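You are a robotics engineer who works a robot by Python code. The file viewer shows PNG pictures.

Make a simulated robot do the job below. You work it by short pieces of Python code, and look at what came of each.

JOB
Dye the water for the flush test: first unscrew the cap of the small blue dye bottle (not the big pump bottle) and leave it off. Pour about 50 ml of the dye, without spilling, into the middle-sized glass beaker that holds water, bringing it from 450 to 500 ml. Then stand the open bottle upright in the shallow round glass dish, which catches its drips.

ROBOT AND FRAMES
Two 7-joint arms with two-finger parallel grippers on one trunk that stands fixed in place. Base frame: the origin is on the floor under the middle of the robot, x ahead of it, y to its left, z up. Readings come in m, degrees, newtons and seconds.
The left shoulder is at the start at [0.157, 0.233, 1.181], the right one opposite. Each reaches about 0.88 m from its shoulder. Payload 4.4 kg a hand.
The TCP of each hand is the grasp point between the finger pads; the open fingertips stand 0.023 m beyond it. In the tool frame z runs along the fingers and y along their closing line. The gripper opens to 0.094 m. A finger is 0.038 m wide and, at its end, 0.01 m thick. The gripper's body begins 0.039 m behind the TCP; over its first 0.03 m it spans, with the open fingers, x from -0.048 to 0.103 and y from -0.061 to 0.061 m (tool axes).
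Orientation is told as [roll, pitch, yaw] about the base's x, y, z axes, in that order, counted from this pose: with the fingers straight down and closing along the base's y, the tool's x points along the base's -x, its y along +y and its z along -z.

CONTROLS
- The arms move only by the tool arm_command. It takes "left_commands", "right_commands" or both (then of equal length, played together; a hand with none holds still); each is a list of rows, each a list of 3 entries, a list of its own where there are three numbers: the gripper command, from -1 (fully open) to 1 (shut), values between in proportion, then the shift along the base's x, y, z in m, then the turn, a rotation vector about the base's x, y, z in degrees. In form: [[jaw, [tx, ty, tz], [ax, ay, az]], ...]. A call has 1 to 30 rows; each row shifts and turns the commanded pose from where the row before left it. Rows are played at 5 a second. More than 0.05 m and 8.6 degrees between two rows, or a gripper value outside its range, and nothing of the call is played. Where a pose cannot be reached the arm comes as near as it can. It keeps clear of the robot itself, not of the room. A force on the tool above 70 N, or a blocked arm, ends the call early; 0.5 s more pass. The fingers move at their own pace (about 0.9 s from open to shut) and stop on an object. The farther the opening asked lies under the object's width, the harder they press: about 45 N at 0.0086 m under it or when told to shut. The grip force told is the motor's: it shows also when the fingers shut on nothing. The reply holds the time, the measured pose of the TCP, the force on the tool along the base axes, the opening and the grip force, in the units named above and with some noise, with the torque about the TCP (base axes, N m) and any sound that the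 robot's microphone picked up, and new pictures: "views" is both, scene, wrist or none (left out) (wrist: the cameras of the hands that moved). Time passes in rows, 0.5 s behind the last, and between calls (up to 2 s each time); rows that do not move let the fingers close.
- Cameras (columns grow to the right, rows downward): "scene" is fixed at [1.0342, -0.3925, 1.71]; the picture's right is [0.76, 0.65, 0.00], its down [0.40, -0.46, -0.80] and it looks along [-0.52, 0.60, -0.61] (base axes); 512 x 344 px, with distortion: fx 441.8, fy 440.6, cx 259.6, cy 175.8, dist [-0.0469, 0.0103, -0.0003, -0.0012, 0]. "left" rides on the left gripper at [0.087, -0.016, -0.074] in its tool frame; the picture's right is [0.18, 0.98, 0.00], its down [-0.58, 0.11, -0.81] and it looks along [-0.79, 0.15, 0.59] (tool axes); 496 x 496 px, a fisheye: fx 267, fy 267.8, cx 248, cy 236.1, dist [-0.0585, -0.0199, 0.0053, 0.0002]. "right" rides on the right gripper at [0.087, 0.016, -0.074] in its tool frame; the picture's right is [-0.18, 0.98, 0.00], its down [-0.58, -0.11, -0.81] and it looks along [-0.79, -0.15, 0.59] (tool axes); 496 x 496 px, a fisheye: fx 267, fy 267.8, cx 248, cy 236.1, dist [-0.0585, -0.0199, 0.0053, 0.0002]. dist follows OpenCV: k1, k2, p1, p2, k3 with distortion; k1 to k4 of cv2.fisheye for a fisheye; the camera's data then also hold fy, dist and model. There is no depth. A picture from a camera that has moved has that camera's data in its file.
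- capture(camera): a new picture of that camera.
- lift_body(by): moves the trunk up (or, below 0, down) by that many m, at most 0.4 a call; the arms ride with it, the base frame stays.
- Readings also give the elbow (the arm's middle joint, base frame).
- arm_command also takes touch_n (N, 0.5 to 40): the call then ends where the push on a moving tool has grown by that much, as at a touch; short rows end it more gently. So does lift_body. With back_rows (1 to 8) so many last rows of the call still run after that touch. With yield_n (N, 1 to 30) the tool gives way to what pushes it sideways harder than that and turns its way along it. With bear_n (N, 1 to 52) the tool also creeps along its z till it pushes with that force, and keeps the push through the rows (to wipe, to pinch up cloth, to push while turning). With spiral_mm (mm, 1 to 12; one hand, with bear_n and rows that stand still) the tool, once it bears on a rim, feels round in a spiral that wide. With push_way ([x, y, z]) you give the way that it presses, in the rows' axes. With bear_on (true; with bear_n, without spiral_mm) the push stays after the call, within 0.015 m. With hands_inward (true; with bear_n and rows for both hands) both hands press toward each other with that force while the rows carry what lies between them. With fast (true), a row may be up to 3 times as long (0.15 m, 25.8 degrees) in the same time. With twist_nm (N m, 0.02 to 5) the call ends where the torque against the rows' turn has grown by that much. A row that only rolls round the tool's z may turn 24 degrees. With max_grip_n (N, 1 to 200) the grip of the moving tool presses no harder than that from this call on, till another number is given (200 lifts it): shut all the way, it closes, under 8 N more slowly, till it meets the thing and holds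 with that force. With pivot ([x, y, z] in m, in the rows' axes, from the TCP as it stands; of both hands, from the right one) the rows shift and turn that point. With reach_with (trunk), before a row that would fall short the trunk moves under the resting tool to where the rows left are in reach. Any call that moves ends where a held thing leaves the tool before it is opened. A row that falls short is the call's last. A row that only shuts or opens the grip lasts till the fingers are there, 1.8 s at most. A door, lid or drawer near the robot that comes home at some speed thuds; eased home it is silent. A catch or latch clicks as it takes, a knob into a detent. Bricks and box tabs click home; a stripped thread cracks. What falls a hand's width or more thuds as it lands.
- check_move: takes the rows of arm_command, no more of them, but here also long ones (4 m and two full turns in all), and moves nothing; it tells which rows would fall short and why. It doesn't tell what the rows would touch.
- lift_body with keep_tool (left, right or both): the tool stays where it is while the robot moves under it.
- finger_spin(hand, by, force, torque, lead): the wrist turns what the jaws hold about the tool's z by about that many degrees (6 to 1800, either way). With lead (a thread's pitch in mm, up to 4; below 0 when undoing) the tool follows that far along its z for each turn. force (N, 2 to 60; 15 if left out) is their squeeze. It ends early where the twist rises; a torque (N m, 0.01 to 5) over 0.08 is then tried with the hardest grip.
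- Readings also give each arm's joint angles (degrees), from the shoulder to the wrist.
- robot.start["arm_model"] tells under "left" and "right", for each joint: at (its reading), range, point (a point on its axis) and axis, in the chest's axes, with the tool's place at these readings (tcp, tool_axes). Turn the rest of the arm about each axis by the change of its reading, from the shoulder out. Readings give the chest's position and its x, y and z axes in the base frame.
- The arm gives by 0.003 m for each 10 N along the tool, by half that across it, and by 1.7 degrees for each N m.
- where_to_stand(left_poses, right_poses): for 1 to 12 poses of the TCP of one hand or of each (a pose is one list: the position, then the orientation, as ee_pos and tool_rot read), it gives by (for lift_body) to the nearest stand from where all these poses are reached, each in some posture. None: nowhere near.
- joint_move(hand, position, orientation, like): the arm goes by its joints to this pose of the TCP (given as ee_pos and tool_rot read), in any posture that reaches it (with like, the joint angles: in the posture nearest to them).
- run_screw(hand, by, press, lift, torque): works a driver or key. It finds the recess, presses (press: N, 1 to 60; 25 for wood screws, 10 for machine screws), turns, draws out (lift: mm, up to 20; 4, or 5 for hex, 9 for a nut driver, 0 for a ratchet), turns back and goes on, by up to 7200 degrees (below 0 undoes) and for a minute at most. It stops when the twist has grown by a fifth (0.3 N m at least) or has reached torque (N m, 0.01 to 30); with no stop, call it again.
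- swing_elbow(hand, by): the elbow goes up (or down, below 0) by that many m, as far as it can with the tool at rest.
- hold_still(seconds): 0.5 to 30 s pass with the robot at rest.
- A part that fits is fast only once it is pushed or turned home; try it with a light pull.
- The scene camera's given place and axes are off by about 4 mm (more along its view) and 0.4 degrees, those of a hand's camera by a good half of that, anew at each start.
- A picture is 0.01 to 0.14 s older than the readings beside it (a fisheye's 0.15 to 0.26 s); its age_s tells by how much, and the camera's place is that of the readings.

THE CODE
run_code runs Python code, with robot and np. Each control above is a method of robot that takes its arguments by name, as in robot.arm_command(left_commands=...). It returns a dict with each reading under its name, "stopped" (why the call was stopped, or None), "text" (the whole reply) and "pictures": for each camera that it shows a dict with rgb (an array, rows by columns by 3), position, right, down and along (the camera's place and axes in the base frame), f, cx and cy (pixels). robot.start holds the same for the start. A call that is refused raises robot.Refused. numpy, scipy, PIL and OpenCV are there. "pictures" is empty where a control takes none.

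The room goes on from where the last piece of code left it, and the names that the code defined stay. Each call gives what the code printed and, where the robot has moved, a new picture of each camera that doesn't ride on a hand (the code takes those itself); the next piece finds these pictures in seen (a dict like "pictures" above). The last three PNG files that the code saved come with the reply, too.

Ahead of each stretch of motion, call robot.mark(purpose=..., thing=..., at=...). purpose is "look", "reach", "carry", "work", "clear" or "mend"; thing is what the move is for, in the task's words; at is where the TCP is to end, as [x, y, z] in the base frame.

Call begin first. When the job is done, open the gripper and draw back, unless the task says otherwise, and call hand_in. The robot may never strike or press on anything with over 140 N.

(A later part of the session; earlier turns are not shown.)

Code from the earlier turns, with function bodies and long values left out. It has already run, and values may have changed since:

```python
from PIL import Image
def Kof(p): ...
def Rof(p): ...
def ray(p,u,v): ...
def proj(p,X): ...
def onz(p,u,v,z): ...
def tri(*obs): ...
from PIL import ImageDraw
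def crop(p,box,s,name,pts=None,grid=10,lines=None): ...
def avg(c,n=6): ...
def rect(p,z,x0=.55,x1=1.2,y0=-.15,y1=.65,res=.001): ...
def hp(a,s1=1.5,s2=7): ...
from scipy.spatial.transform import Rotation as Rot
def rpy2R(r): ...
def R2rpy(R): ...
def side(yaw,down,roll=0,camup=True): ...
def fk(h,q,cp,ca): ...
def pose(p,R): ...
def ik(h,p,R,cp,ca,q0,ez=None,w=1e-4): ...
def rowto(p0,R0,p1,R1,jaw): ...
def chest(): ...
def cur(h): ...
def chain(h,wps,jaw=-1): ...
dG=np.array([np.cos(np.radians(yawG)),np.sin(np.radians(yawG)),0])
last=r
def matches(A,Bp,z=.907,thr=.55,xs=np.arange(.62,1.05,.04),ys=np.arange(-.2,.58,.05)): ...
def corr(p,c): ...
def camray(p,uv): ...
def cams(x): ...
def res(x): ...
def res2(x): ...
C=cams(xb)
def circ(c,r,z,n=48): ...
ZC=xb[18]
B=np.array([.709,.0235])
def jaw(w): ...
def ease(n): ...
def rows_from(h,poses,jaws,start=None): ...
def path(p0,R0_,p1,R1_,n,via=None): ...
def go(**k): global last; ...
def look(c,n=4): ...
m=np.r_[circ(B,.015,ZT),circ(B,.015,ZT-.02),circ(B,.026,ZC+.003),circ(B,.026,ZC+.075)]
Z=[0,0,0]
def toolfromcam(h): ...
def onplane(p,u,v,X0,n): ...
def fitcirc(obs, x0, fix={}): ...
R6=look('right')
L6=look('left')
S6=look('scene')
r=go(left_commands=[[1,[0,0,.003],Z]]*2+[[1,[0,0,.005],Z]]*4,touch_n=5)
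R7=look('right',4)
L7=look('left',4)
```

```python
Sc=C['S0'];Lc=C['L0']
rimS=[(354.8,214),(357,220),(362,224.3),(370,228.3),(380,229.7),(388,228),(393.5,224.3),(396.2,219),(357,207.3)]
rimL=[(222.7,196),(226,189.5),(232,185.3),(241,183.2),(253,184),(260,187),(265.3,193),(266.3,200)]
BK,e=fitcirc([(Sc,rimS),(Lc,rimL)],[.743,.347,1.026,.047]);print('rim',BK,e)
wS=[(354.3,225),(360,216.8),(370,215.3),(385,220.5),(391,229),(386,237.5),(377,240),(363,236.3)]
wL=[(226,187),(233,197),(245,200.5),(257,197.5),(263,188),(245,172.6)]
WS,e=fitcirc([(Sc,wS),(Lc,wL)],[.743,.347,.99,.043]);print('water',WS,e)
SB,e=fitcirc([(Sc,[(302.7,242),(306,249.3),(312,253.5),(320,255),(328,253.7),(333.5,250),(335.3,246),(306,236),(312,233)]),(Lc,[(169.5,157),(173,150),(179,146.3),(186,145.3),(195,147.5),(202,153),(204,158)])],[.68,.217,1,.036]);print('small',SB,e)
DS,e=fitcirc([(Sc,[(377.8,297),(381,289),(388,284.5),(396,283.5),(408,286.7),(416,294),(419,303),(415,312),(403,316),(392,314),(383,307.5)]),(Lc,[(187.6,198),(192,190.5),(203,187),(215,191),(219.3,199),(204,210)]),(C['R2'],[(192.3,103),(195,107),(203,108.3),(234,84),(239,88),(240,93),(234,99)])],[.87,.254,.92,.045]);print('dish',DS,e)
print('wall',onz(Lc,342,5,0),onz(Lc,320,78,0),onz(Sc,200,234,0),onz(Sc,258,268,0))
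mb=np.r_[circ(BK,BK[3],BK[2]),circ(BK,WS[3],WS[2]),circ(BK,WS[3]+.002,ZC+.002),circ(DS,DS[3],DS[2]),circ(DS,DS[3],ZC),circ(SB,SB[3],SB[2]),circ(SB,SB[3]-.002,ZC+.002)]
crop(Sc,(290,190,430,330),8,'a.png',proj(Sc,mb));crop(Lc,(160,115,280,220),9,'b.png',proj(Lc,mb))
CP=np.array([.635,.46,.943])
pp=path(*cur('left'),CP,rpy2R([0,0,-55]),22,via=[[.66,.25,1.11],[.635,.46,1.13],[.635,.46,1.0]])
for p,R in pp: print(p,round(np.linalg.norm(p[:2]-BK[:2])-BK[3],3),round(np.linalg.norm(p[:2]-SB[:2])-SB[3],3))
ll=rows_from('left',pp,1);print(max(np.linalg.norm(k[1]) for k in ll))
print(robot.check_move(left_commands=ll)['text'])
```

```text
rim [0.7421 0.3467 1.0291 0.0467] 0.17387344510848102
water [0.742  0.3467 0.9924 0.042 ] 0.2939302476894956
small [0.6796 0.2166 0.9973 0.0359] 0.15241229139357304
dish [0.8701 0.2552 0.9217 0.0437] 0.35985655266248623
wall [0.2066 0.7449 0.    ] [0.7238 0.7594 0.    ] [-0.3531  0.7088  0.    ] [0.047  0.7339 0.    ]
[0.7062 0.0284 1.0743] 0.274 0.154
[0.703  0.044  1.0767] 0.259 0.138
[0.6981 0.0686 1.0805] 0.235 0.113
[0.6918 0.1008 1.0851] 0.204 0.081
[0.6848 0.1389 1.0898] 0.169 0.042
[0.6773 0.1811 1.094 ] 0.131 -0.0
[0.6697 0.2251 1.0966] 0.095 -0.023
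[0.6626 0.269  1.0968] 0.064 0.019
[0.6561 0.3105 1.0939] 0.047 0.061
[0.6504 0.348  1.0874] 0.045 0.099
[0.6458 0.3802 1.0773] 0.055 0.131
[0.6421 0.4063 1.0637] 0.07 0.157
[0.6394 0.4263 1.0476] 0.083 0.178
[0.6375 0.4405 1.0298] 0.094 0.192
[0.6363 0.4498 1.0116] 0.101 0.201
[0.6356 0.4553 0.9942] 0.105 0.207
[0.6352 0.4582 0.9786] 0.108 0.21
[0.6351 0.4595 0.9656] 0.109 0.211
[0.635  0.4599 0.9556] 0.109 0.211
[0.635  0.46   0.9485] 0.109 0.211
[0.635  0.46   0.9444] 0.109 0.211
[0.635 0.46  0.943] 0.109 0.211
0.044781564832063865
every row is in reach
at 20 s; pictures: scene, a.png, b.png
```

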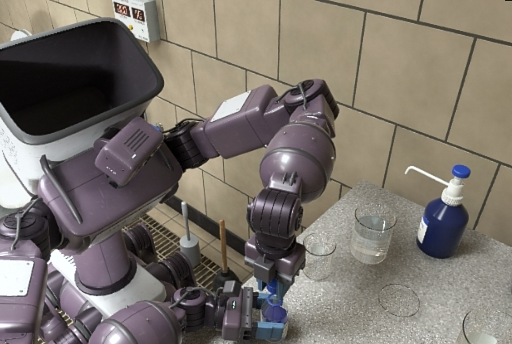

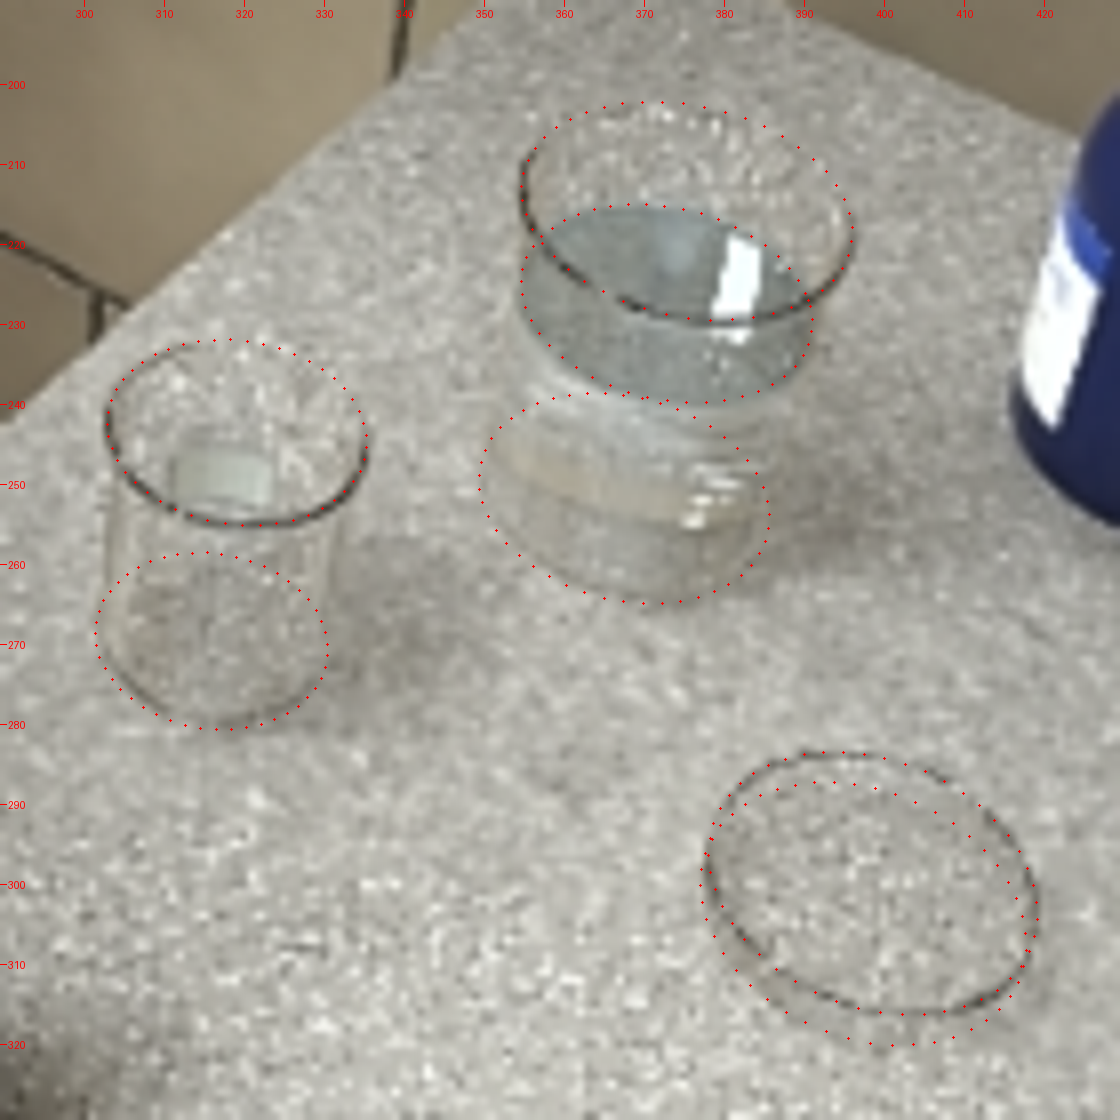

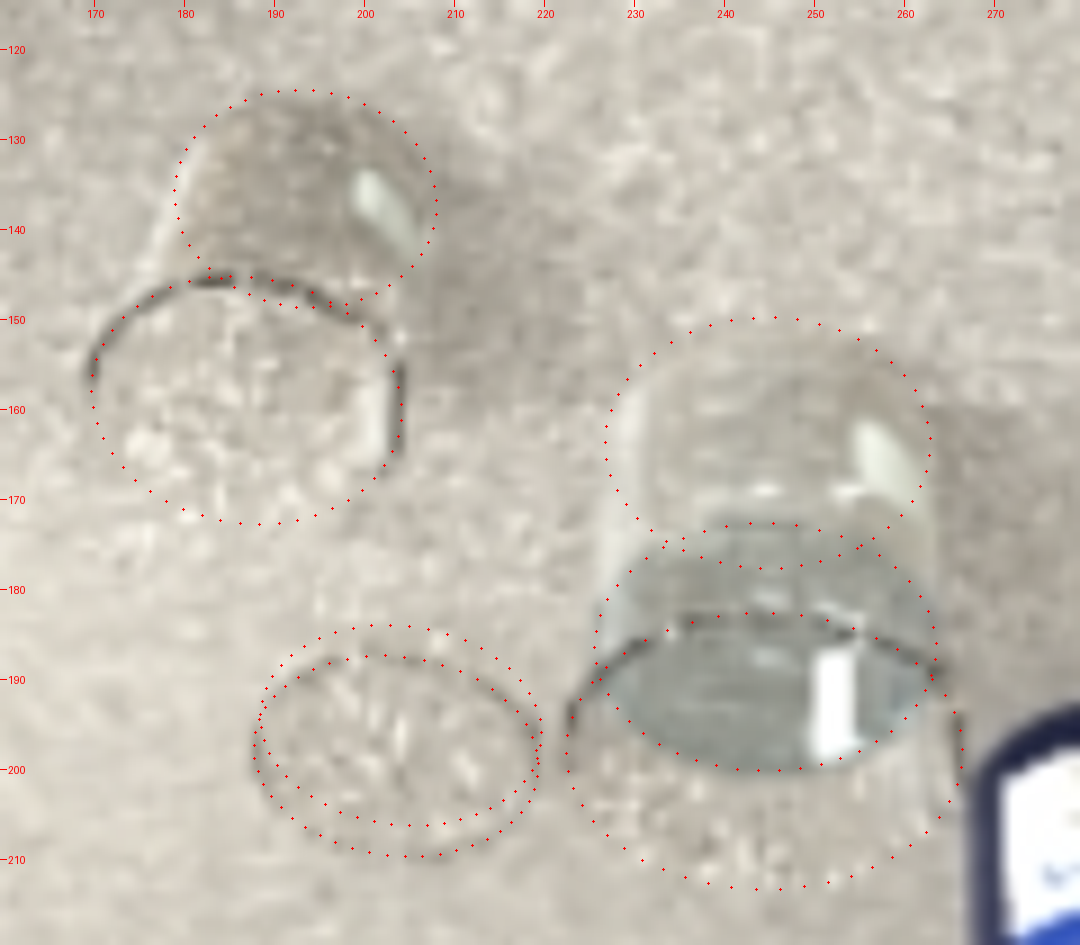

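```python
robot.mark(purpose='carry',thing='cap of the dye bottle',at=[.635,.46,.933])
r=go(left_commands=ll)
if not r['stopped']:
    r=go(left_commands=[[1,[0,0,-.002],Z]]*8,touch_n=3)
L8=look('left');crop(L8,(0,0,496,496),2,'a.png',grid=20)
```

```text
t: 24.5
left_ee_pos: [0.6359, 0.461, 0.9432]
left_tool_rot: [-0.3, 0.0, -55.1]
left_force: [0.4, -0.7, -0.5]
left_ft_torque: [-0.03, -0.01, -0.02]
left_grip_width: 0.0284
left_grasp_force: 44.3
left_joint angles: [135.0, 111.7, -97.8, 112.2, -78.6, 83.2, 152.6]
left_elbow: [0.3169, 0.5909, 1.1427]
right_ee_pos: [0.7042, 0.0215, 0.9644]
right_tool_rot: [-0.4, 84.0, -140.6]
right_force: [-0.2, 0.5, 0.1]
right_ft_torque: [-0.01, -0.01, 0.01]
right_grip_width: 0.0529
right_grasp_force: 44.5
right_joint angles: [127.5, 61.5, -96.1, 127.6, -11.0, -54.7, -71.8]
right_elbow: [0.5728, -0.4115, 1.091]
left joints allow a turn about the tool's z of: [320.0, -10.0]
trunk travel left (down, up): [-0.063, 0.326]
chest position: [0.1964, 0.0007, 1.0528]
chest axes: [[0.774, 0.0, -0.6332], [0.0, 1.0, 0.0], [0.6332, 0.0, 0.774]]
t: 26.5
left_ee_pos: [0.6351, 0.4601, 0.9318]
left_tool_rot: [-0.3, 0.0, -55.1]
left_force: [0.5, -0.1, 0.3]
left_ft_torque: [0.02, 0.0, 0.02]
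left_grip_width: 0.0284
left_grasp_force: 43.6
left_joint angles: [133.9, 111.5, -98.1, 112.3, -79.1, 81.8, 152.7]
left_elbow: [0.3142, 0.5951, 1.139]
right_ee_pos: [0.7041, 0.0216, 0.9644]
right_tool_rot: [-0.4, 83.9, -140.6]
right_force: [-0.1, -1.3, -0.5]
right_ft_torque: [0.03, -0.01, 0.01]
right_grip_width: 0.0529
right_grasp_force: 44.9
right_joint angles: [127.5, 61.5, -96.1, 127.6, -10.9, -54.7, -71.8]
right_elbow: [0.5728, -0.4115, 1.091]
left joints allow a turn about the tool's z of: [320.0, -10.0]
trunk travel left (down, up): [-0.062, 0.326]
chest position: [0.1963, 0.0007, 1.0528]
chest axes: [[0.774, 0.0, -0.6332], [0.0, 1.0, 0.0], [0.6332, 0.0, 0.774]]
stopped in row 7 (left hand): the force on the tool changed by as much as was asked; the commanded pose now lies on the row's line, as far along as the tool got
at 26 s; pictures: scene, a.png
```

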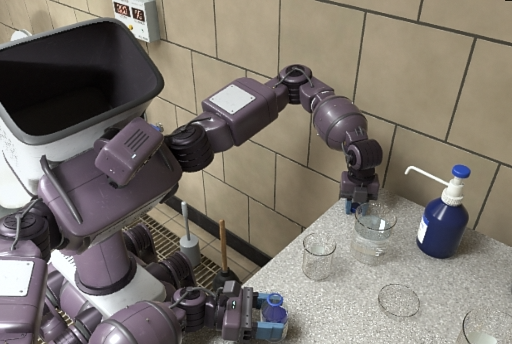

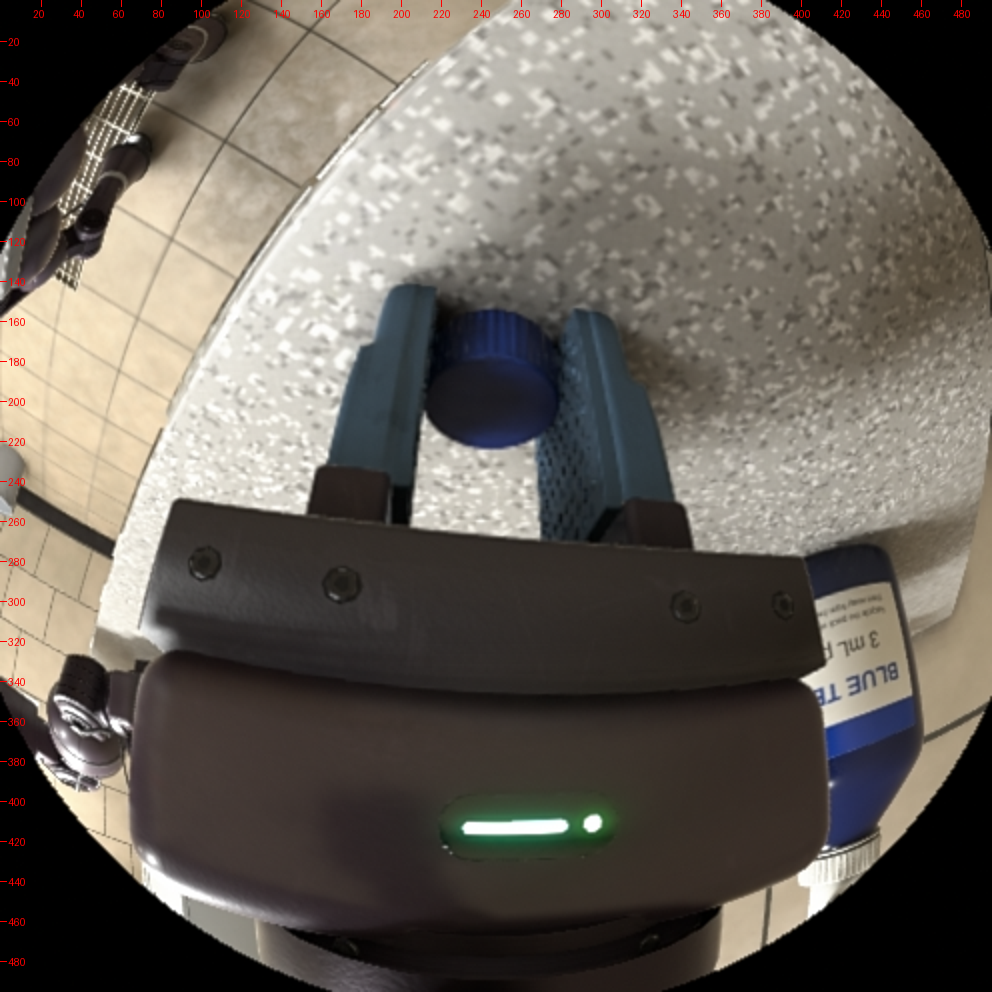

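```python
print('liq',fitcirc([(L7,[(214,106),(222,89),(248,80.5),(275,88),(283,103),(274,121),(224,122)]),(R2c:=C['R2'],[(233.5,194),(240,180),(248,173.5),(292.5,184),(246,204.3),(262,205.5)]),(R7,[(192,207),(205,175),(230,157),(258,150),(290,160),(306,185),(235,228)]),(Sc,[(261.5,312),(265,307),(286.3,312),(273,320.5)])],[*B,.972,.025]))
T0=np.array([.7043,.0207,.9629]);RT0=side(39.8,6)
bb=np.r_[T0[:2]+.0055*dG[:2],.908]   # bottle's foot at the grasp
foot_t=RT0.T@(bb-T0);ax_t=RT0.T@[0,0,1.];HB=.124
mouth_t=foot_t+HB*ax_t;print(foot_t,mouth_t)
zz=[0,.08,.103,.124];ro=[.027,.027,.0125,.0125];ri=[.0252,.0252,.011,.011]
g=np.mgrid[-.026:.026:.0005,-.026:.026:.0005,.003:.124:.0005].reshape(3,-1).T+.00025
g=g[np.hypot(g[:,0],g[:,1])<np.interp(g[:,2],zz,ri)]
def keep(th):
    t=np.radians(th);return ((g[:,2]-HB)*np.cos(t)-(g[:,0]-.011)*np.sin(t)<0).sum()*.000125
print([(t,round(float(keep(t)))) for t in (0,50,55,60,65,68,70,72,74,76,78,80,82,84,86,88,90)])
def boxp(x0,x1,y0,y1,z0,z1,s=.004):
    return np.array(np.meshgrid(*[np.linspace(a,b,int((b-a)/s)+2) for a,b in((x0,x1),(y0,y1),(z0,z1))])).reshape(3,-1).T
bot=np.concatenate([circ(bb,np.interp(z,zz,ro),.908+z,36) for z in np.linspace(0,HB,40)]+[circ(bb,.015,1.015)])
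PC=dict(bottle=(bot-T0)@RT0,fing=np.r_[boxp(-.02,.02,-.041,-.026,-.04,.023),boxp(-.02,.02,.026,.041,-.04,.023)],body=np.r_[boxp(-.027,.027,-.054,.054,-.095,-.039),boxp(-.049,0,-.018,.018,-.09,-.045)],cam=boxp(.078,.118,-.002,.038,-.104,-.062),wrist=boxp(-.05,.05,-.05,.05,-.21,-.11,.01))
def cyld(X,c,r,zt):
    dr=np.hypot(X[:,0]-c[0],X[:,1]-c[1])-r;dz=X[:,2]-zt
    return np.where((dr>0)&(dz>0),np.hypot(dr,dz),np.maximum(dr,dz)).min()
def clear(p,R):
    o={}
    for k,v in PC.items():
        X=p+v@R.T;o[k]=(int(1e3*cyld(X,BK,.048,BK[2])),int(1e3*cyld(X,SB,.037,SB[2])))
    return o
def pourpose(th,mu=130,beta=30,back=.02,h=.032):
    mh=np.array([np.cos(np.radians(mu)),np.sin(np.radians(mu)),0]);Ru=side(mu-90+beta,6)
    Q=Rot.from_rotvec(np.cross([0,0,1.],mh)*np.radians(th)).as_matrix()
    lip=np.r_[BK[:2],BK[2]+h]-back*mh
    return lip-Q@(Ru@mouth_t+.012*mh),Q@Ru
cp,ca=chest()
for mu,beta in [(130,30),(120,30),(140,25),(130,40)]:
    print(mu,beta)
    for th in (45,60,70,85):
        p,R=pourpose(th,mu,beta);q,e,pts=ik('right',p,R,cp,ca,np.array([140,20,-91,80,-10,-40,-130.]),ez=1.12);print(th,p,clear(p,R),q.round(0),round(e,4))
    print(robot.check_move(right_commands=chain('right',[([.76,.1,1.03],side(45,6)),pourpose(40,mu,beta,.04,.04),pourpose(70,mu,beta),pourpose(95,mu,beta)],1))['text'])
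```

```text
liq (array([0.7101, 0.0242, 0.9724, 0.0228]), np.float64(2.499617104419115))
[-0.054  -0.      0.0112] [ 0.0693 -0.     -0.0018]
[(0, 186), (50, 181), (55, 178), (60, 172), (65, 164), (68, 157), (70, 151), (72, 143), (74, 134), (76, 123), (78, 111), (80, 99), (82, 87), (84, 74), (86, 62), (88, 51), (90, 39)]
130 30
45 [0.7894 0.2829 1.0227] {'bottle': (-7, 71), 'fing': (-14, 36), 'body': (24, 8), 'cam': (72, 112), 'wrist': (90, 19)} [ 140.   26.  -89.   75.   59.  -26. -172.] 0.0
60 [0.7945 0.2768 1.0394] {'bottle': (1, 77), 'fing': (0, 46), 'body': (29, 28), 'cam': (74, 116), 'wrist': (91, 45)} [ 154.   24. -107.   75.   65.  -23. -172.] 0.0001
70 [0.7963 0.2747 1.0514] {'bottle': (8, 83), 'fing': (9, 55), 'body': (33, 40), 'cam': (74, 118), 'wrist': (92, 61)} [ 164.   19. -120.   74.   71.  -20. -172.] 0.0002
85 [0.7964 0.2746 1.0698] {'bottle': (19, 91), 'fing': (20, 68), 'body': (39, 55), 'cam': (73, 119), 'wrist': (93, 84)} [ 170.   15. -127.   75.   67.  -24. -172.] 0.0127
right hand would fall short: row 4 (row 4: joint 1, 7 at its end (1 is at the shoulder); short by 0.022 m and 16.0 degrees; the last pose is in reach with the trunk moved by 0.05 m; with reach_with the robot looks for a place from which the rows are in reach)
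120 30
45 [0.7776 0.2757 1.0227] {'bottle': (-7, 56), 'fing': (-14, 21), 'body': (24, -1), 'cam': (72, 111), 'wrist': (90, 8)} [ 139.   26.  -86.   81.   44.  -40. -156.] 0.0
60 [0.7816 0.2688 1.0394] {'bottle': (1, 62), 'fing': (0, 30), 'body': (29, 15), 'cam': (74, 116), 'wrist': (91, 36)} [ 141.   25.  -84.   79.   49.  -49. -172.] 0.0
70 [0.7829 0.2664 1.0514] {'bottle': (8, 69), 'fing': (9, 42), 'body': (33, 28), 'cam': (74, 119), 'wrist': (92, 55)} [ 152.   24.  -98.   78.   56.  -46. -172.] 0.0001
85 [0.783  0.2663 1.0698] {'bottle': (19, 81), 'fing': (20, 60), 'body': (39, 48), 'cam': (73, 121), 'wrist': (93, 83)} [ 170.   15. -122.   76.   71.  -37. -172.] 0.0041
right hand would fall short: row 4 (row 4: joint 1, 7 at its end (1 is at the shoulder); short by 0.014 m and 11.0 degrees; the last pose is in reach with the trunk moved by 0.05 m; with reach_with the robot looks for a place from which the rows are in reach)
140 25
45 [0.7994 0.2921 1.0224] {'bottle': (-7, 84), 'fing': (-15, 50), 'body': (20, 18), 'cam': (69, 110), 'wrist': (85, 25)} [ 148.   24. -103.   71.   67.   -9. -172.] 0.0001
60 [0.8055 0.287  1.039 ] {'bottle': (1, 90), 'fing': (0, 58), 'body': (25, 36), 'cam': (70, 112), 'wrist': (86, 45)} [ 155.   22. -113.   71.   64.  -10. -172.] 0.0001
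70 [0.8077 0.2851 1.051 ] {'bottle': (8, 94), 'fing': (9, 64), 'body': (29, 46), 'cam': (70, 113), 'wrist': (87, 58)} [ 160.   20. -119.   71.   62.  -11. -172.] 0.0001
85 [0.8079 0.285  1.0694] {'bottle': (19, 101), 'fing': (20, 73), 'body': (35, 56), 'cam': (68, 113), 'wrist': (87, 74)} [ 168.   16. -127.   71.   59.  -13. -172.] 0.0001
right hand would fall short: row 4 (row 4: joint 1, 7 at its end (1 is at the shoulder); short by 0.004 m and 2.0 degrees; another posture of the arm reaches the last pose; with reach_with the robot looks for a place from which the rows are in reach)
130 40
45 [0.7902 0.2828 1.0233] {'bottle': (-7, 71), 'fing': (-12, 39), 'body': (31, 21), 'cam': (78, 119), 'wrist': (99, 41)} [139.  25. -85.  70. -92.  30. -24.] 0.0
60 [0.7952 0.2769 1.04  ] {'bottle': (1, 77), 'fing': (2, 52), 'body': (37, 39), 'cam': (81, 124), 'wrist': (102, 67)} [ 170.   15. -134.   76.   89.   -2. -172.] 0.0312
70 [0.7969 0.2749 1.0521] {'bottle': (8, 83), 'fing': (10, 62), 'body': (41, 49), 'cam': (82, 127), 'wrist': (103, 83)} [ 170.   16. -130.   76.   81.  -11. -172.] 0.0387
85 [0.7968 0.2749 1.0706] {'bottle': (19, 91), 'fing': (21, 74), 'body': (47, 63), 'cam': (81, 129), 'wrist': (104, 105)} [ 170.   16. -127.   77.   69.  -23. -172.] 0.0571
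every row is in reach
at 26 s; pictures: scene
```

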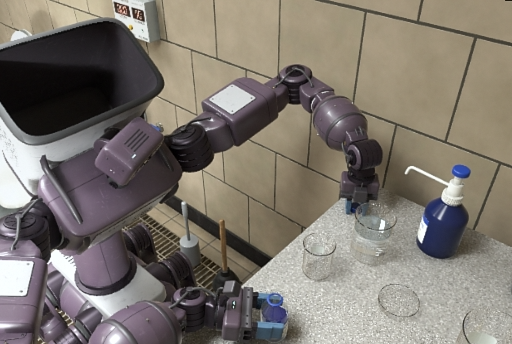

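```python
for mu,beta in [(40,90),(30,90),(20,105),(10,115),(20,120)]:
    print(mu,beta);q=np.array(last['right_joint angles'])
    for th in (0,20,45,60,70,85,95):
        p,R=pourpose(th,mu,beta,back=np.interp(th,[0,70],[.1,.02]),h=np.interp(th,[0,70],[.12,.032]));q,e,pts=ik('right',p,R,cp,ca,q,ez=1.12);print(th,p,clear(p,R),q.round(0),round(e,4))
    print(robot.check_move(right_commands=chain('right',[([.70,.08,1.08],side(mu-90+beta,6)),pourpose(20,mu,beta,.08,.1),pourpose(45,mu,beta,.05,.06),pourpose(70,mu,beta),pourpose(95,mu,beta)],1))['text'])
```

```text
40 90
0 [0.6521 0.2712 1.08  ] {'bottle': (37, 27), 'fing': (59, 60), 'body': (114, 42), 'cam': (182, 166), 'wrist': (184, 77)} [139.  25. -80. 104.  13. -69. -87.] 0.0
20 [0.6523 0.2713 1.065 ] {'bottle': (44, 9), 'fing': (58, 39), 'body': (116, 50), 'cam': (161, 165), 'wrist': (188, 99)} [ 138.   24.  -74.  100.   38.  -70. -102.] 0.0
45 [0.658  0.2761 1.0561] {'bottle': (30, 4), 'fing': (41, 28), 'body': (98, 67), 'cam': (130, 156), 'wrist': (169, 123)} [ 139.   19.  -68.   86.   65.  -79. -121.] 0.0
60 [0.6655 0.2824 1.0543] {'bottle': (17, 8), 'fing': (31, 27), 'body': (83, 79), 'cam': (113, 151), 'wrist': (154, 139)} [ 140.   14.  -65.   73.   76.  -88. -131.] 0.0
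70 [0.6724 0.2883 1.0539] {'bottle': (8, 13), 'fing': (24, 29), 'body': (73, 87), 'cam': (103, 151), 'wrist': (144, 151)} [ 141.    8.  -62.   61.   81.  -95. -138.] 0.0
85 [0.6729 0.2886 1.0725] {'bottle': (19, 42), 'fing': (33, 52), 'body': (83, 114), 'cam': (103, 160), 'wrist': (152, 185)} [ 143.   -2.  -49.   40.   76. -111. -148.] 0.0
95 [0.6752 0.2906 1.0846] {'bottle': (26, 60), 'fing': (40, 64), 'body': (88, 126), 'cam': (93, 165), 'wrist': (153, 197)} [ 156.  -11.  -80.   10.  110. -113. -164.] 0.0065
right hand would fall short: row 5 (row 5: the arm would meet the robot's body; short by 0.017 m and 14.0 degrees; no clear posture reaches the last pose from here; it does with the tool turned by [30.0, -3.0, -4.0] degrees about the base axes; with reach_with the robot looks for a place from which the rows are in reach)
30 90
0 [0.6403 0.2879 1.08  ] {'bottle': (37, 33), 'fing': (59, 61), 'body': (114, 57), 'cam': (182, 169), 'wrist': (184, 91)} [140.  18. -80. 100.  14. -82. -86.] 0.0
20 [0.6406 0.2881 1.065 ] {'bottle': (44, 22), 'fing': (58, 40), 'body': (116, 62), 'cam': (161, 165), 'wrist': (188, 111)} [140.  18. -74.  96.  36. -81. -96.] 0.0
45 [0.647  0.2918 1.0561] {'bottle': (30, 24), 'fing': (41, 28), 'body': (98, 72), 'cam': (130, 156), 'wrist': (169, 130)} [ 140.   14.  -67.   83.   61.  -86. -111.] 0.0
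60 [0.6555 0.2967 1.0543] {'bottle': (17, 27), 'fing': (31, 28), 'body': (83, 81), 'cam': (113, 151), 'wrist': (154, 143)} [ 141.   10.  -64.   70.   73.  -92. -120.] 0.0
70 [0.6633 0.3012 1.0539] {'bottle': (8, 30), 'fing': (24, 30), 'body': (73, 87), 'cam': (103, 149), 'wrist': (144, 152)} [ 142.    5.  -62.   59.   79.  -97. -128.] 0.0
85 [0.6638 0.3015 1.0725] {'bottle': (19, 53), 'fing': (33, 52), 'body': (83, 114), 'cam': (103, 157), 'wrist': (152, 185)} [ 144.   -4.  -47.   37.   74. -112. -139.] 0.0
95 [0.6665 0.303  1.0846] {'bottle': (26, 67), 'fing': (40, 65), 'body': (88, 124), 'cam': (93, 161), 'wrist': (153, 196)} [ 156.  -11.  -73.   10.  105. -112. -152.] 0.0087
right hand would fall short: row 5 (row 5: the arm would meet the robot's body; short by 0.024 m and 20.0 degrees; no clear posture reaches the last pose from here; it does with the tool turned by [29.0, -8.0, -4.0] degrees about the base axes; with reach_with the robot looks for a place from which the rows are in reach)
20 105
0 [0.6323 0.3052 1.08  ] {'bottle': (37, 46), 'fing': (53, 66), 'body': (110, 62), 'cam': (180, 170), 'wrist': (180, 88)} [140.  18. -80.  99.  14. -76. -87.] 0.0
20 [0.6326 0.3053 1.065 ] {'bottle': (44, 42), 'fing': (50, 46), 'body': (112, 59), 'cam': (157, 161), 'wrist': (183, 106)} [140.  17. -74.  96.  36. -75. -93.] 0.0
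45 [0.6395 0.3078 1.0559] {'bottle': (30, 46), 'fing': (34, 35), 'body': (94, 63), 'cam': (125, 148), 'wrist': (165, 121)} [ 140.   15.  -68.   84.   63.  -77. -105.] 0.0
60 [0.6487 0.3112 1.0541] {'bottle': (17, 48), 'fing': (25, 34), 'body': (79, 68), 'cam': (105, 139), 'wrist': (149, 130)} [ 140.   12.  -65.   73.   78.  -81. -113.] 0.0
70 [0.6572 0.3143 1.0538] {'bottle': (8, 49), 'fing': (19, 34), 'body': (69, 73), 'cam': (93, 135), 'wrist': (137, 137)} [ 141.    9.  -63.   63.   86.  -85. -118.] 0.0
85 [0.6577 0.3145 1.0723] {'bottle': (19, 66), 'fing': (28, 51), 'body': (76, 98), 'cam': (92, 141), 'wrist': (140, 168)} [ 142.    2.  -55.   46.   92.  -97. -125.] 0.0
95 [0.6605 0.3155 1.0844] {'bottle': (26, 77), 'fing': (35, 61), 'body': (80, 107), 'cam': (83, 143), 'wrist': (140, 175)} [ 144.   -7.  -32.   27.   75. -110. -132.] 0.0
right hand would fall short: row 5 (row 5: the arm would meet the robot's body; short by 0.017 m and 13.0 degrees; no clear posture reaches the last pose from here; it does with the tool turned by [27.0, 11.0, -6.0] degrees about the base axes; with reach_with the robot looks for a place from which the rows are in reach)
10 115
0 [0.6273 0.3241 1.08  ] {'bottle': (37, 63), 'fing': (47, 75), 'body': (104, 67), 'cam': (175, 174), 'wrist': (174, 91)} [141.  15. -80.  96.  14. -76. -87.] 0.0
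20 [0.6275 0.3241 1.0649] {'bottle': (44, 63), 'fing': (44, 60), 'body': (105, 62), 'cam': (151, 160), 'wrist': (176, 106)} [140.  15. -75.  93.  35. -74. -89.] 0.0
45 [0.6347 0.3254 1.0557] {'bottle': (30, 67), 'fing': (28, 53), 'body': (87, 62), 'cam': (118, 142), 'wrist': (157, 117)} [140.  14. -69.  84.  61. -72. -97.] 0.0
60 [0.6442 0.3271 1.0539] {'bottle': (17, 67), 'fing': (21, 52), 'body': (72, 64), 'cam': (98, 131), 'wrist': (140, 122)} [ 140.   13.  -67.   75.   77.  -73. -103.] 0.0
70 [0.6531 0.3286 1.0534] {'bottle': (8, 67), 'fing': (16, 52), 'body': (62, 65), 'cam': (84, 124), 'wrist': (129, 126)} [ 141.   11.  -66.   67.   87.  -75. -108.] 0.0
85 [0.6535 0.3287 1.072 ] {'bottle': (19, 79), 'fing': (26, 62), 'body': (69, 88), 'cam': (83, 127), 'wrist': (131, 153)} [ 141.    7.  -60.   54.   98.  -84. -113.] 0.0
95 [0.6564 0.3292 1.0841] {'bottle': (26, 87), 'fing': (32, 69), 'body': (73, 96), 'cam': (75, 129), 'wrist': (130, 157)} [ 142.    2.  -54.   42.  101.  -92. -116.] 0.0
right hand would fall short: row 5 (row 5: the arm would meet the robot's body; short by 0.01 m and 8.0 degrees; the last pose is in reach with the trunk moved by -0.05 m; with reach_with the robot looks for a place from which the rows are in reach)
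20 120
0 [0.6333 0.3042 1.08  ] {'bottle': (37, 46), 'fing': (45, 66), 'body': (100, 54), 'cam': (173, 167), 'wrist': (169, 67)} [139.  23. -80. 102.  13. -58. -88.] 0.0
20 [0.6335 0.3043 1.0648] {'bottle': (44, 42), 'fing': (40, 48), 'body': (100, 49), 'cam': (148, 155), 'wrist': (171, 82)} [139.  23. -76.  99.  38. -57. -96.] 0.0
45 [0.6403 0.3067 1.0555] {'bottle': (30, 46), 'fing': (25, 38), 'body': (82, 48), 'cam': (114, 137), 'wrist': (153, 96)} [ 139.   21.  -70.   88.   69.  -59. -109.] 0.0
60 [0.6494 0.31   1.0537] {'bottle': (17, 48), 'fing': (20, 36), 'body': (68, 52), 'cam': (94, 127), 'wrist': (136, 105)} [ 139.   18.  -68.   78.   86.  -64. -117.] 0.0
70 [0.6578 0.3131 1.0532] {'bottle': (8, 49), 'fing': (15, 37), 'body': (58, 56), 'cam': (80, 122), 'wrist': (124, 113)} [ 140.   16.  -67.   69.   97.  -69. -122.] 0.0
85 [0.6582 0.3132 1.0718] {'bottle': (19, 66), 'fing': (24, 49), 'body': (65, 81), 'cam': (78, 126), 'wrist': (126, 144)} [ 141.   11.  -62.   56.  107.  -81. -125.] 0.0
95 [0.6609 0.3142 1.0838] {'bottle': (26, 77), 'fing': (31, 59), 'body': (68, 90), 'cam': (71, 128), 'wrist': (125, 151)} [ 141.    6.  -57.   44.  110.  -91. -127.] 0.0
every row is in reach
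at 26 s; pictures: scene
```

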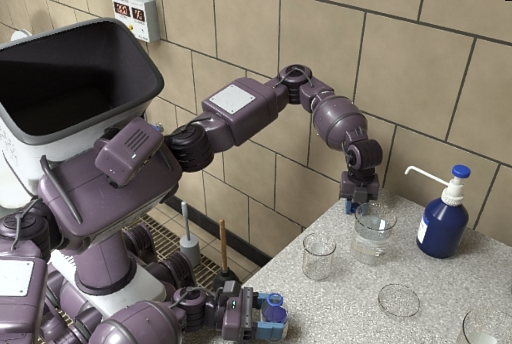

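```python
from scipy.interpolate import PchipInterpolator
MU,BETA=20,124;MH=np.array([np.cos(np.radians(MU)),np.sin(np.radians(MU)),0])
def tiltR(th,psi): return Rot.from_rotvec(np.cross([0,0,1.],MH)*np.radians(th)).as_matrix()@side(psi,6)
PSI=MU-90+BETA
def PP(th): return pourpose(th,MU,BETA,back=np.interp(th,[35,60,72,84],[.055,.027,.019,.017]),h=np.interp(th,[35,60,72,84],[.08,.046,.033,.026]))
p0,_=cur('right')
W=np.array([[*p0,0,39.8],[.70,.035,1.04,0,41],[.683,.12,1.092,0,47],[.655,.23,1.09,10,53],[*PP(35)[0]+[0,-.008,0],35,PSI],[*PP(62)[0],62,PSI]])
sp=PchipInterpolator([0,.17,.37,.57,.77,1],W)
n=28;ss=.5*ease(n)+.5*np.arange(1,n+1)/n
tt=np.arange(1,n+1)/n;vv=np.minimum(1,np.minimum(np.arange(1,n+1)/5,np.arange(n,0,-1)/6));ss=np.cumsum(vv)/vv.sum()
pr_=[(w[:3],tiltR(w[3],w[4])) for w in sp(ss)]
rr=rows_from('right',pr_,1)
OB=np.array([.618,.475,1.03]);ROB=side(-45,57,camup=False)
pl0,Rl0=cur('left')
pl_=[(pl0,Rl0)]*3+path(pl0,Rl0,OB,ROB,13,via=[pl0+[0,0,.07]])
# keep the hand upright till the fingertips are over the cap
rv=Rot.from_matrix(ROB@Rl0.T).as_rotvec();sr=np.r_[np.zeros(5),ease(11)]
pl_=[(p,Rot.from_rotvec(rv*s).as_matrix()@Rl0) for (p,_),s in zip(pl_,sr)];pl_+=[pl_[-1]]*(n-len(pl_))
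ll=rows_from('left',pl_,-1)
for i in range(3): ll[i]=[-1,Z,Z]
for i in range(16,n): ll[i]=[-1,Z,Z]
for (p,R),k in zip(pr_,rr):
    c=clear(p,R);print(p,min(v[0] for v in c.values()),min(v[1] for v in c.values()),round(np.linalg.norm(k[1]),3),round(np.linalg.norm(k[2]),1))
for th in (66,72,78,84,90): print(th,clear(*PP(th)))
print(robot.check_move(left_commands=ll+[[-1,Z,Z]]*2,right_commands=rr+[rowto(*PP(62),*PP(80),1),rowto(*PP(80),*PP(97),1)])['text'])
```

```text
[0.7041 0.0216 0.9689] 233 111 0.004 0.1
[0.704  0.022  0.9777] 232 111 0.009 0.0
[0.7036 0.0231 0.9905] 231 110 0.013 0.1
[0.7028 0.0255 1.0065] 229 108 0.016 0.2
[0.7015 0.0298 1.0246] 226 105 0.019 0.4
[0.7    0.035  1.0401] 222 102 0.016 0.5
[0.6978 0.045  1.0549] 214 96 0.018 0.8
[0.6945 0.0619 1.0696] 200 88 0.023 1.2
[0.6905 0.0828 1.0821] 184 73 0.025 1.5
[0.6861 0.1052 1.0902] 167 58 0.024 1.5
[0.6815 0.1264 1.092 ] 148 45 0.022 1.4
[0.6757 0.1499 1.0918] 128 39 0.024 1.8
[0.6689 0.1753 1.0915] 108 37 0.026 2.6
[0.6623 0.2002 1.091 ] 90 35 0.026 3.0
[0.6567 0.2225 1.0903] 77 33 0.023 3.2
[0.6526 0.2411 1.0885] 67 30 0.019 3.4
[0.6486 0.2596 1.0827] 58 24 0.02 4.8
[0.6451 0.2766 1.0747] 51 23 0.019 5.8
[0.6426 0.2902 1.0671] 41 30 0.016 6.1
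[0.6415 0.2984 1.0622] 33 37 0.01 5.7
[0.6418 0.3023 1.0602] 27 38 0.004 5.1
[0.6429 0.3057 1.0584] 23 39 0.004 5.1
[0.6449 0.3084 1.0569] 19 39 0.004 5.0
[0.6473 0.3101 1.0559] 17 39 0.003 4.1
[0.6497 0.311  1.0554] 16 39 0.003 3.3
[0.6519 0.3114 1.0552] 15 38 0.002 2.4
[0.6535 0.3115 1.0551] 14 38 0.002 1.6
[0.6544 0.3115 1.0551] 13 38 0.001 0.8
66 {'bottle': (12, 49), 'fing': (15, 38), 'body': (59, 52), 'cam': (84, 123), 'wrist': (126, 105)}
72 {'bottle': (9, 51), 'fing': (15, 39), 'body': (56, 56), 'cam': (77, 121), 'wrist': (121, 111)}
78 {'bottle': (11, 56), 'fing': (17, 42), 'body': (56, 62), 'cam': (73, 120), 'wrist': (119, 120)}
84 {'bottle': (12, 60), 'fing': (19, 45), 'body': (55, 68), 'cam': (69, 119), 'wrist': (116, 129)}
90 {'bottle': (16, 67), 'fing': (22, 51), 'body': (57, 75), 'cam': (66, 120), 'wrist': (116, 135)}
every row is in reach
at 26 s; pictures: scene
```

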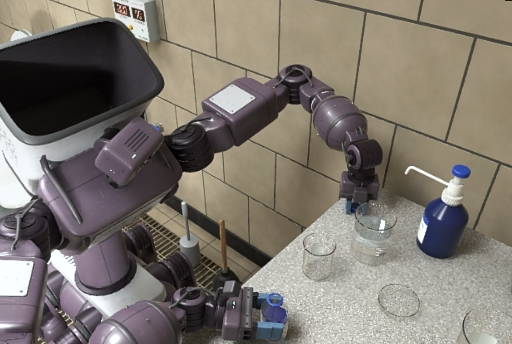

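```python
robot.mark(purpose='carry',thing='small blue dye bottle',at=[float(v) for v in PP(62)[0]])
r=go(left_commands=ll,right_commands=rr);TH=62
def model():
    p,R=cur('right')
    b=np.r_[circ(bb,.0125,.908+HB,24),circ(bb,.015,1.015,24),circ(bb,.027,.988,24),circ(bb,.027,.91,24)]
    return np.r_[circ(BK,BK[3],BK[2]),circ(BK,WS[3],WS[2]),p+((b-T0)@RT0)@R.T]
R9=look('right');L9=look('left',8);S9=look('scene',8)
crop(R9,(0,0,496,496),2,'a.png',proj(R9,model()),grid=20);crop(L9,(100,60,400,300),4,'b.png',proj(L9,model()),grid=20);crop(S9,(260,120,440,290),6,'c.png',proj(S9,model()))
```

```text
t: 32.4
left_ee_pos: [0.6188, 0.473, 1.0312]
left_tool_rot: [0.0, -32.8, -44.8]
left_force: [-0.2, 0.8, -0.6]
left_ft_torque: [0.03, 0.0, 0.04]
left_grip_width: 0.0936
left_grasp_force: 0.1
left_joint angles: [142.1, 127.0, -94.8, 113.5, -61.6, 67.5, 149.2]
left_elbow: [0.2191, 0.605, 1.1221]
right_ee_pos: [0.6547, 0.3106, 1.0535]
right_tool_rot: [-32.3, 23.3, -156.1]
right_force: [-0.5, -0.7, 0.0]
right_ft_torque: [-0.01, -0.03, 0.02]
right_grip_width: 0.0529
right_grasp_force: 44.6
right_joint angles: [147.0, 21.2, -81.8, 76.4, 103.8, -50.9, -122.6]
right_elbow: [0.5864, -0.1347, 1.1693]
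left joints allow a turn about the tool's z of: [320.0, -20.0]
right joints allow a turn about the tool's z of: [320.0, -50.0]
trunk travel left (down, up): [-0.062, 0.326]
chest position: [0.1939, -0.0013, 1.053]
chest axes: [[0.7761, 0.0001, -0.6306], [0.0, 1.0, 0.0002], [0.6306, -0.0001, 0.7761]]
at 32 s; pictures: scene, a.png, b.png, c.png
```

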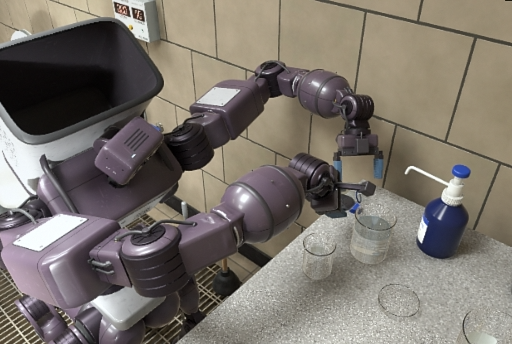

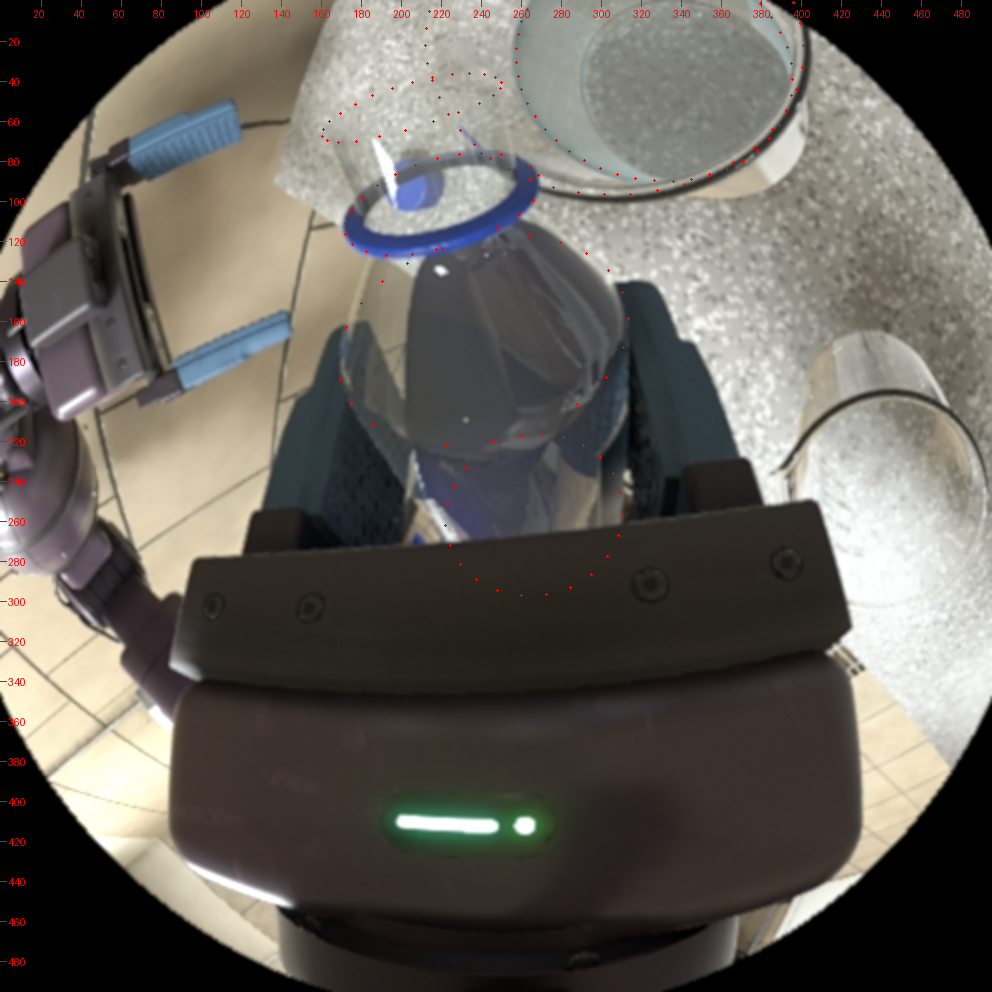

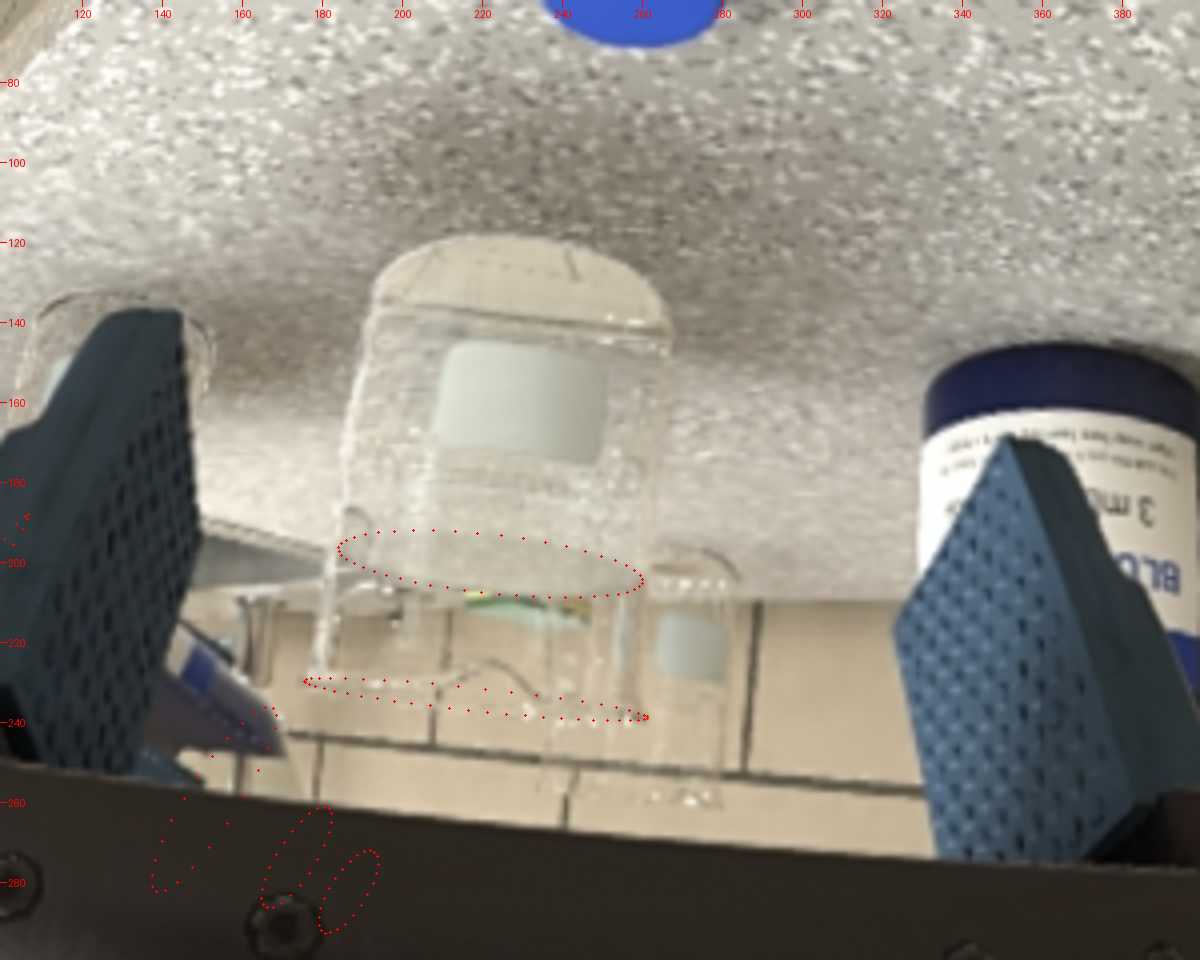

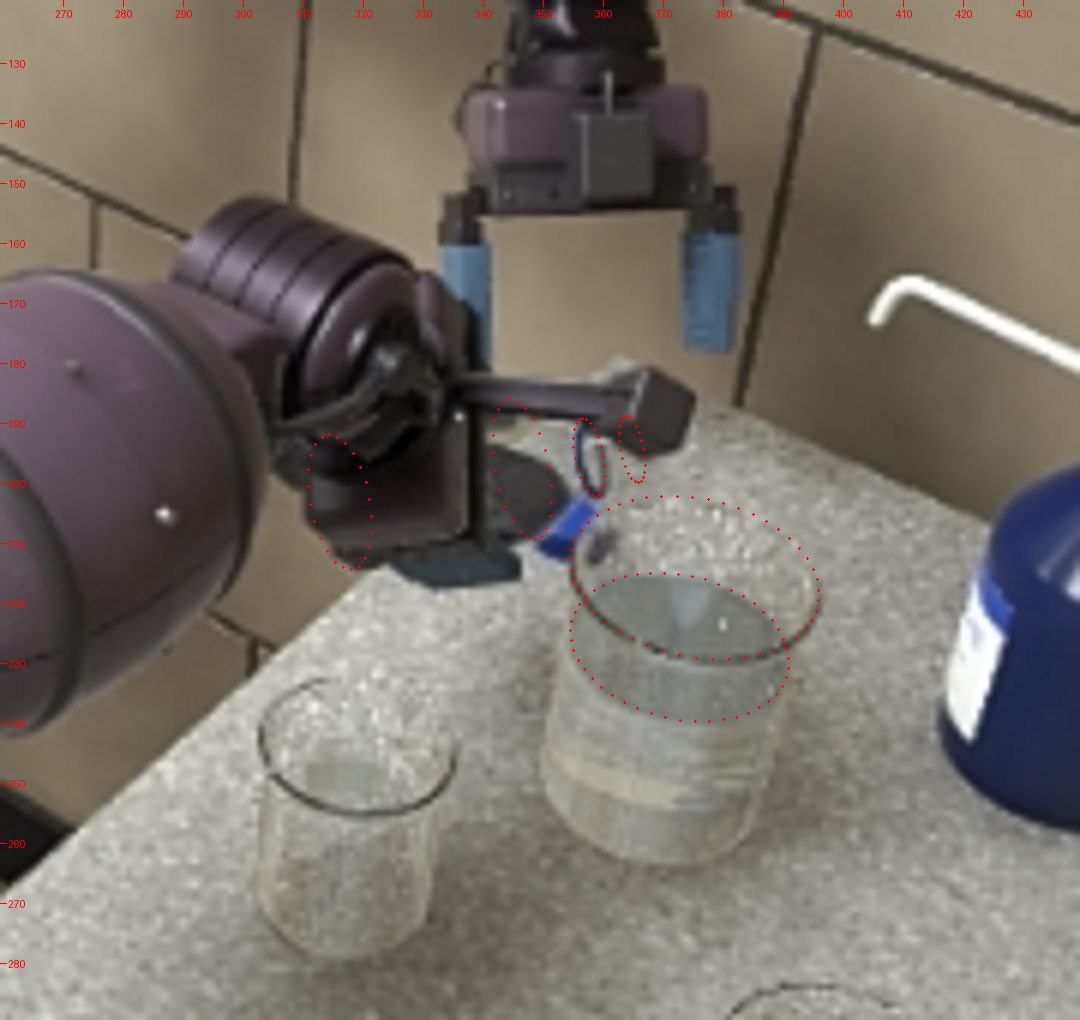

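```python
crop(L9,(130,180,275,265),8,'a.png',grid=5)
crop(R9,(150,20,330,240),5,'b.png')
print(L9['position'])
def bottle_now():
    p,R=cur('right');a=R@ax_t;mo=p+R@mouth_t;dn=np.array([0,0,-1.])+a*a[2];dn/=np.linalg.norm(dn)
    return np.degrees(np.arccos(a[2])),mo+.011*dn,mo,a
th,lip,mo,a=bottle_now();print(th,lip)
NH=np.array([-MH[1],MH[0],0])
X=onplane(L9,170.5,248.5,mo,NH);print(X)
def vol(th,dz):
    t=np.radians(th);return ((g[:,2]-HB)*np.cos(t)-(g[:,0]-.011)*np.sin(t)<dz).sum()*.000125
print(vol(th,X[2]-lip[2]))
# unwrap the beaker's inner wall: rows = height, columns = angle
from scipy.ndimage import map_coordinates
def unwrap(p,z0=.98,z1=1.015,r=.042):
    az=np.arctan2(*(p['position'][:2]-BK[:2])[::-1]);an=az+np.radians(np.arange(-90,270,1.));zs=np.arange(z1,z0,-.0001)
    A,Zz=np.meshgrid(an,zs);uv=proj(p,np.c_[BK[0]+r*np.cos(A.ravel()),BK[1]+r*np.sin(A.ravel()),Zz.ravel()])
    return zs,np.stack([map_coordinates(p['rgb'][...,c],[uv[:,1],uv[:,0]],order=3).reshape(A.shape) for c in range(3)],-1)
def showun(ps,name):
    ims=[]
    for p in ps:
        zs,u=unwrap(p);im=Image.fromarray(np.clip(u,0,255).astype(np.uint8));d=ImageDraw.Draw(im)
        for z in np.arange(.982,1.015,.002):
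            y=(1.015-z)/.0001;d.line([0,y,5,y],fill='red');d.line([178,y,183,y],fill='red');d.text((7,y-5),'%.3f'%z,fill='red')
        ims.append(np.array(im))
    Image.fromarray(np.concatenate(ims,1)).resize((int(360*len(ps)*1.5),525)).save(name)
showun([L9,S9],'c.png')
```

```text
[0.5301 0.542  1.0476]
61.67144239047106 [0.7176 0.3371 1.0726]
[0.6933 0.3282 1.0492]
100.69525
at 32 s; pictures: a.png, b.png, c.png
```

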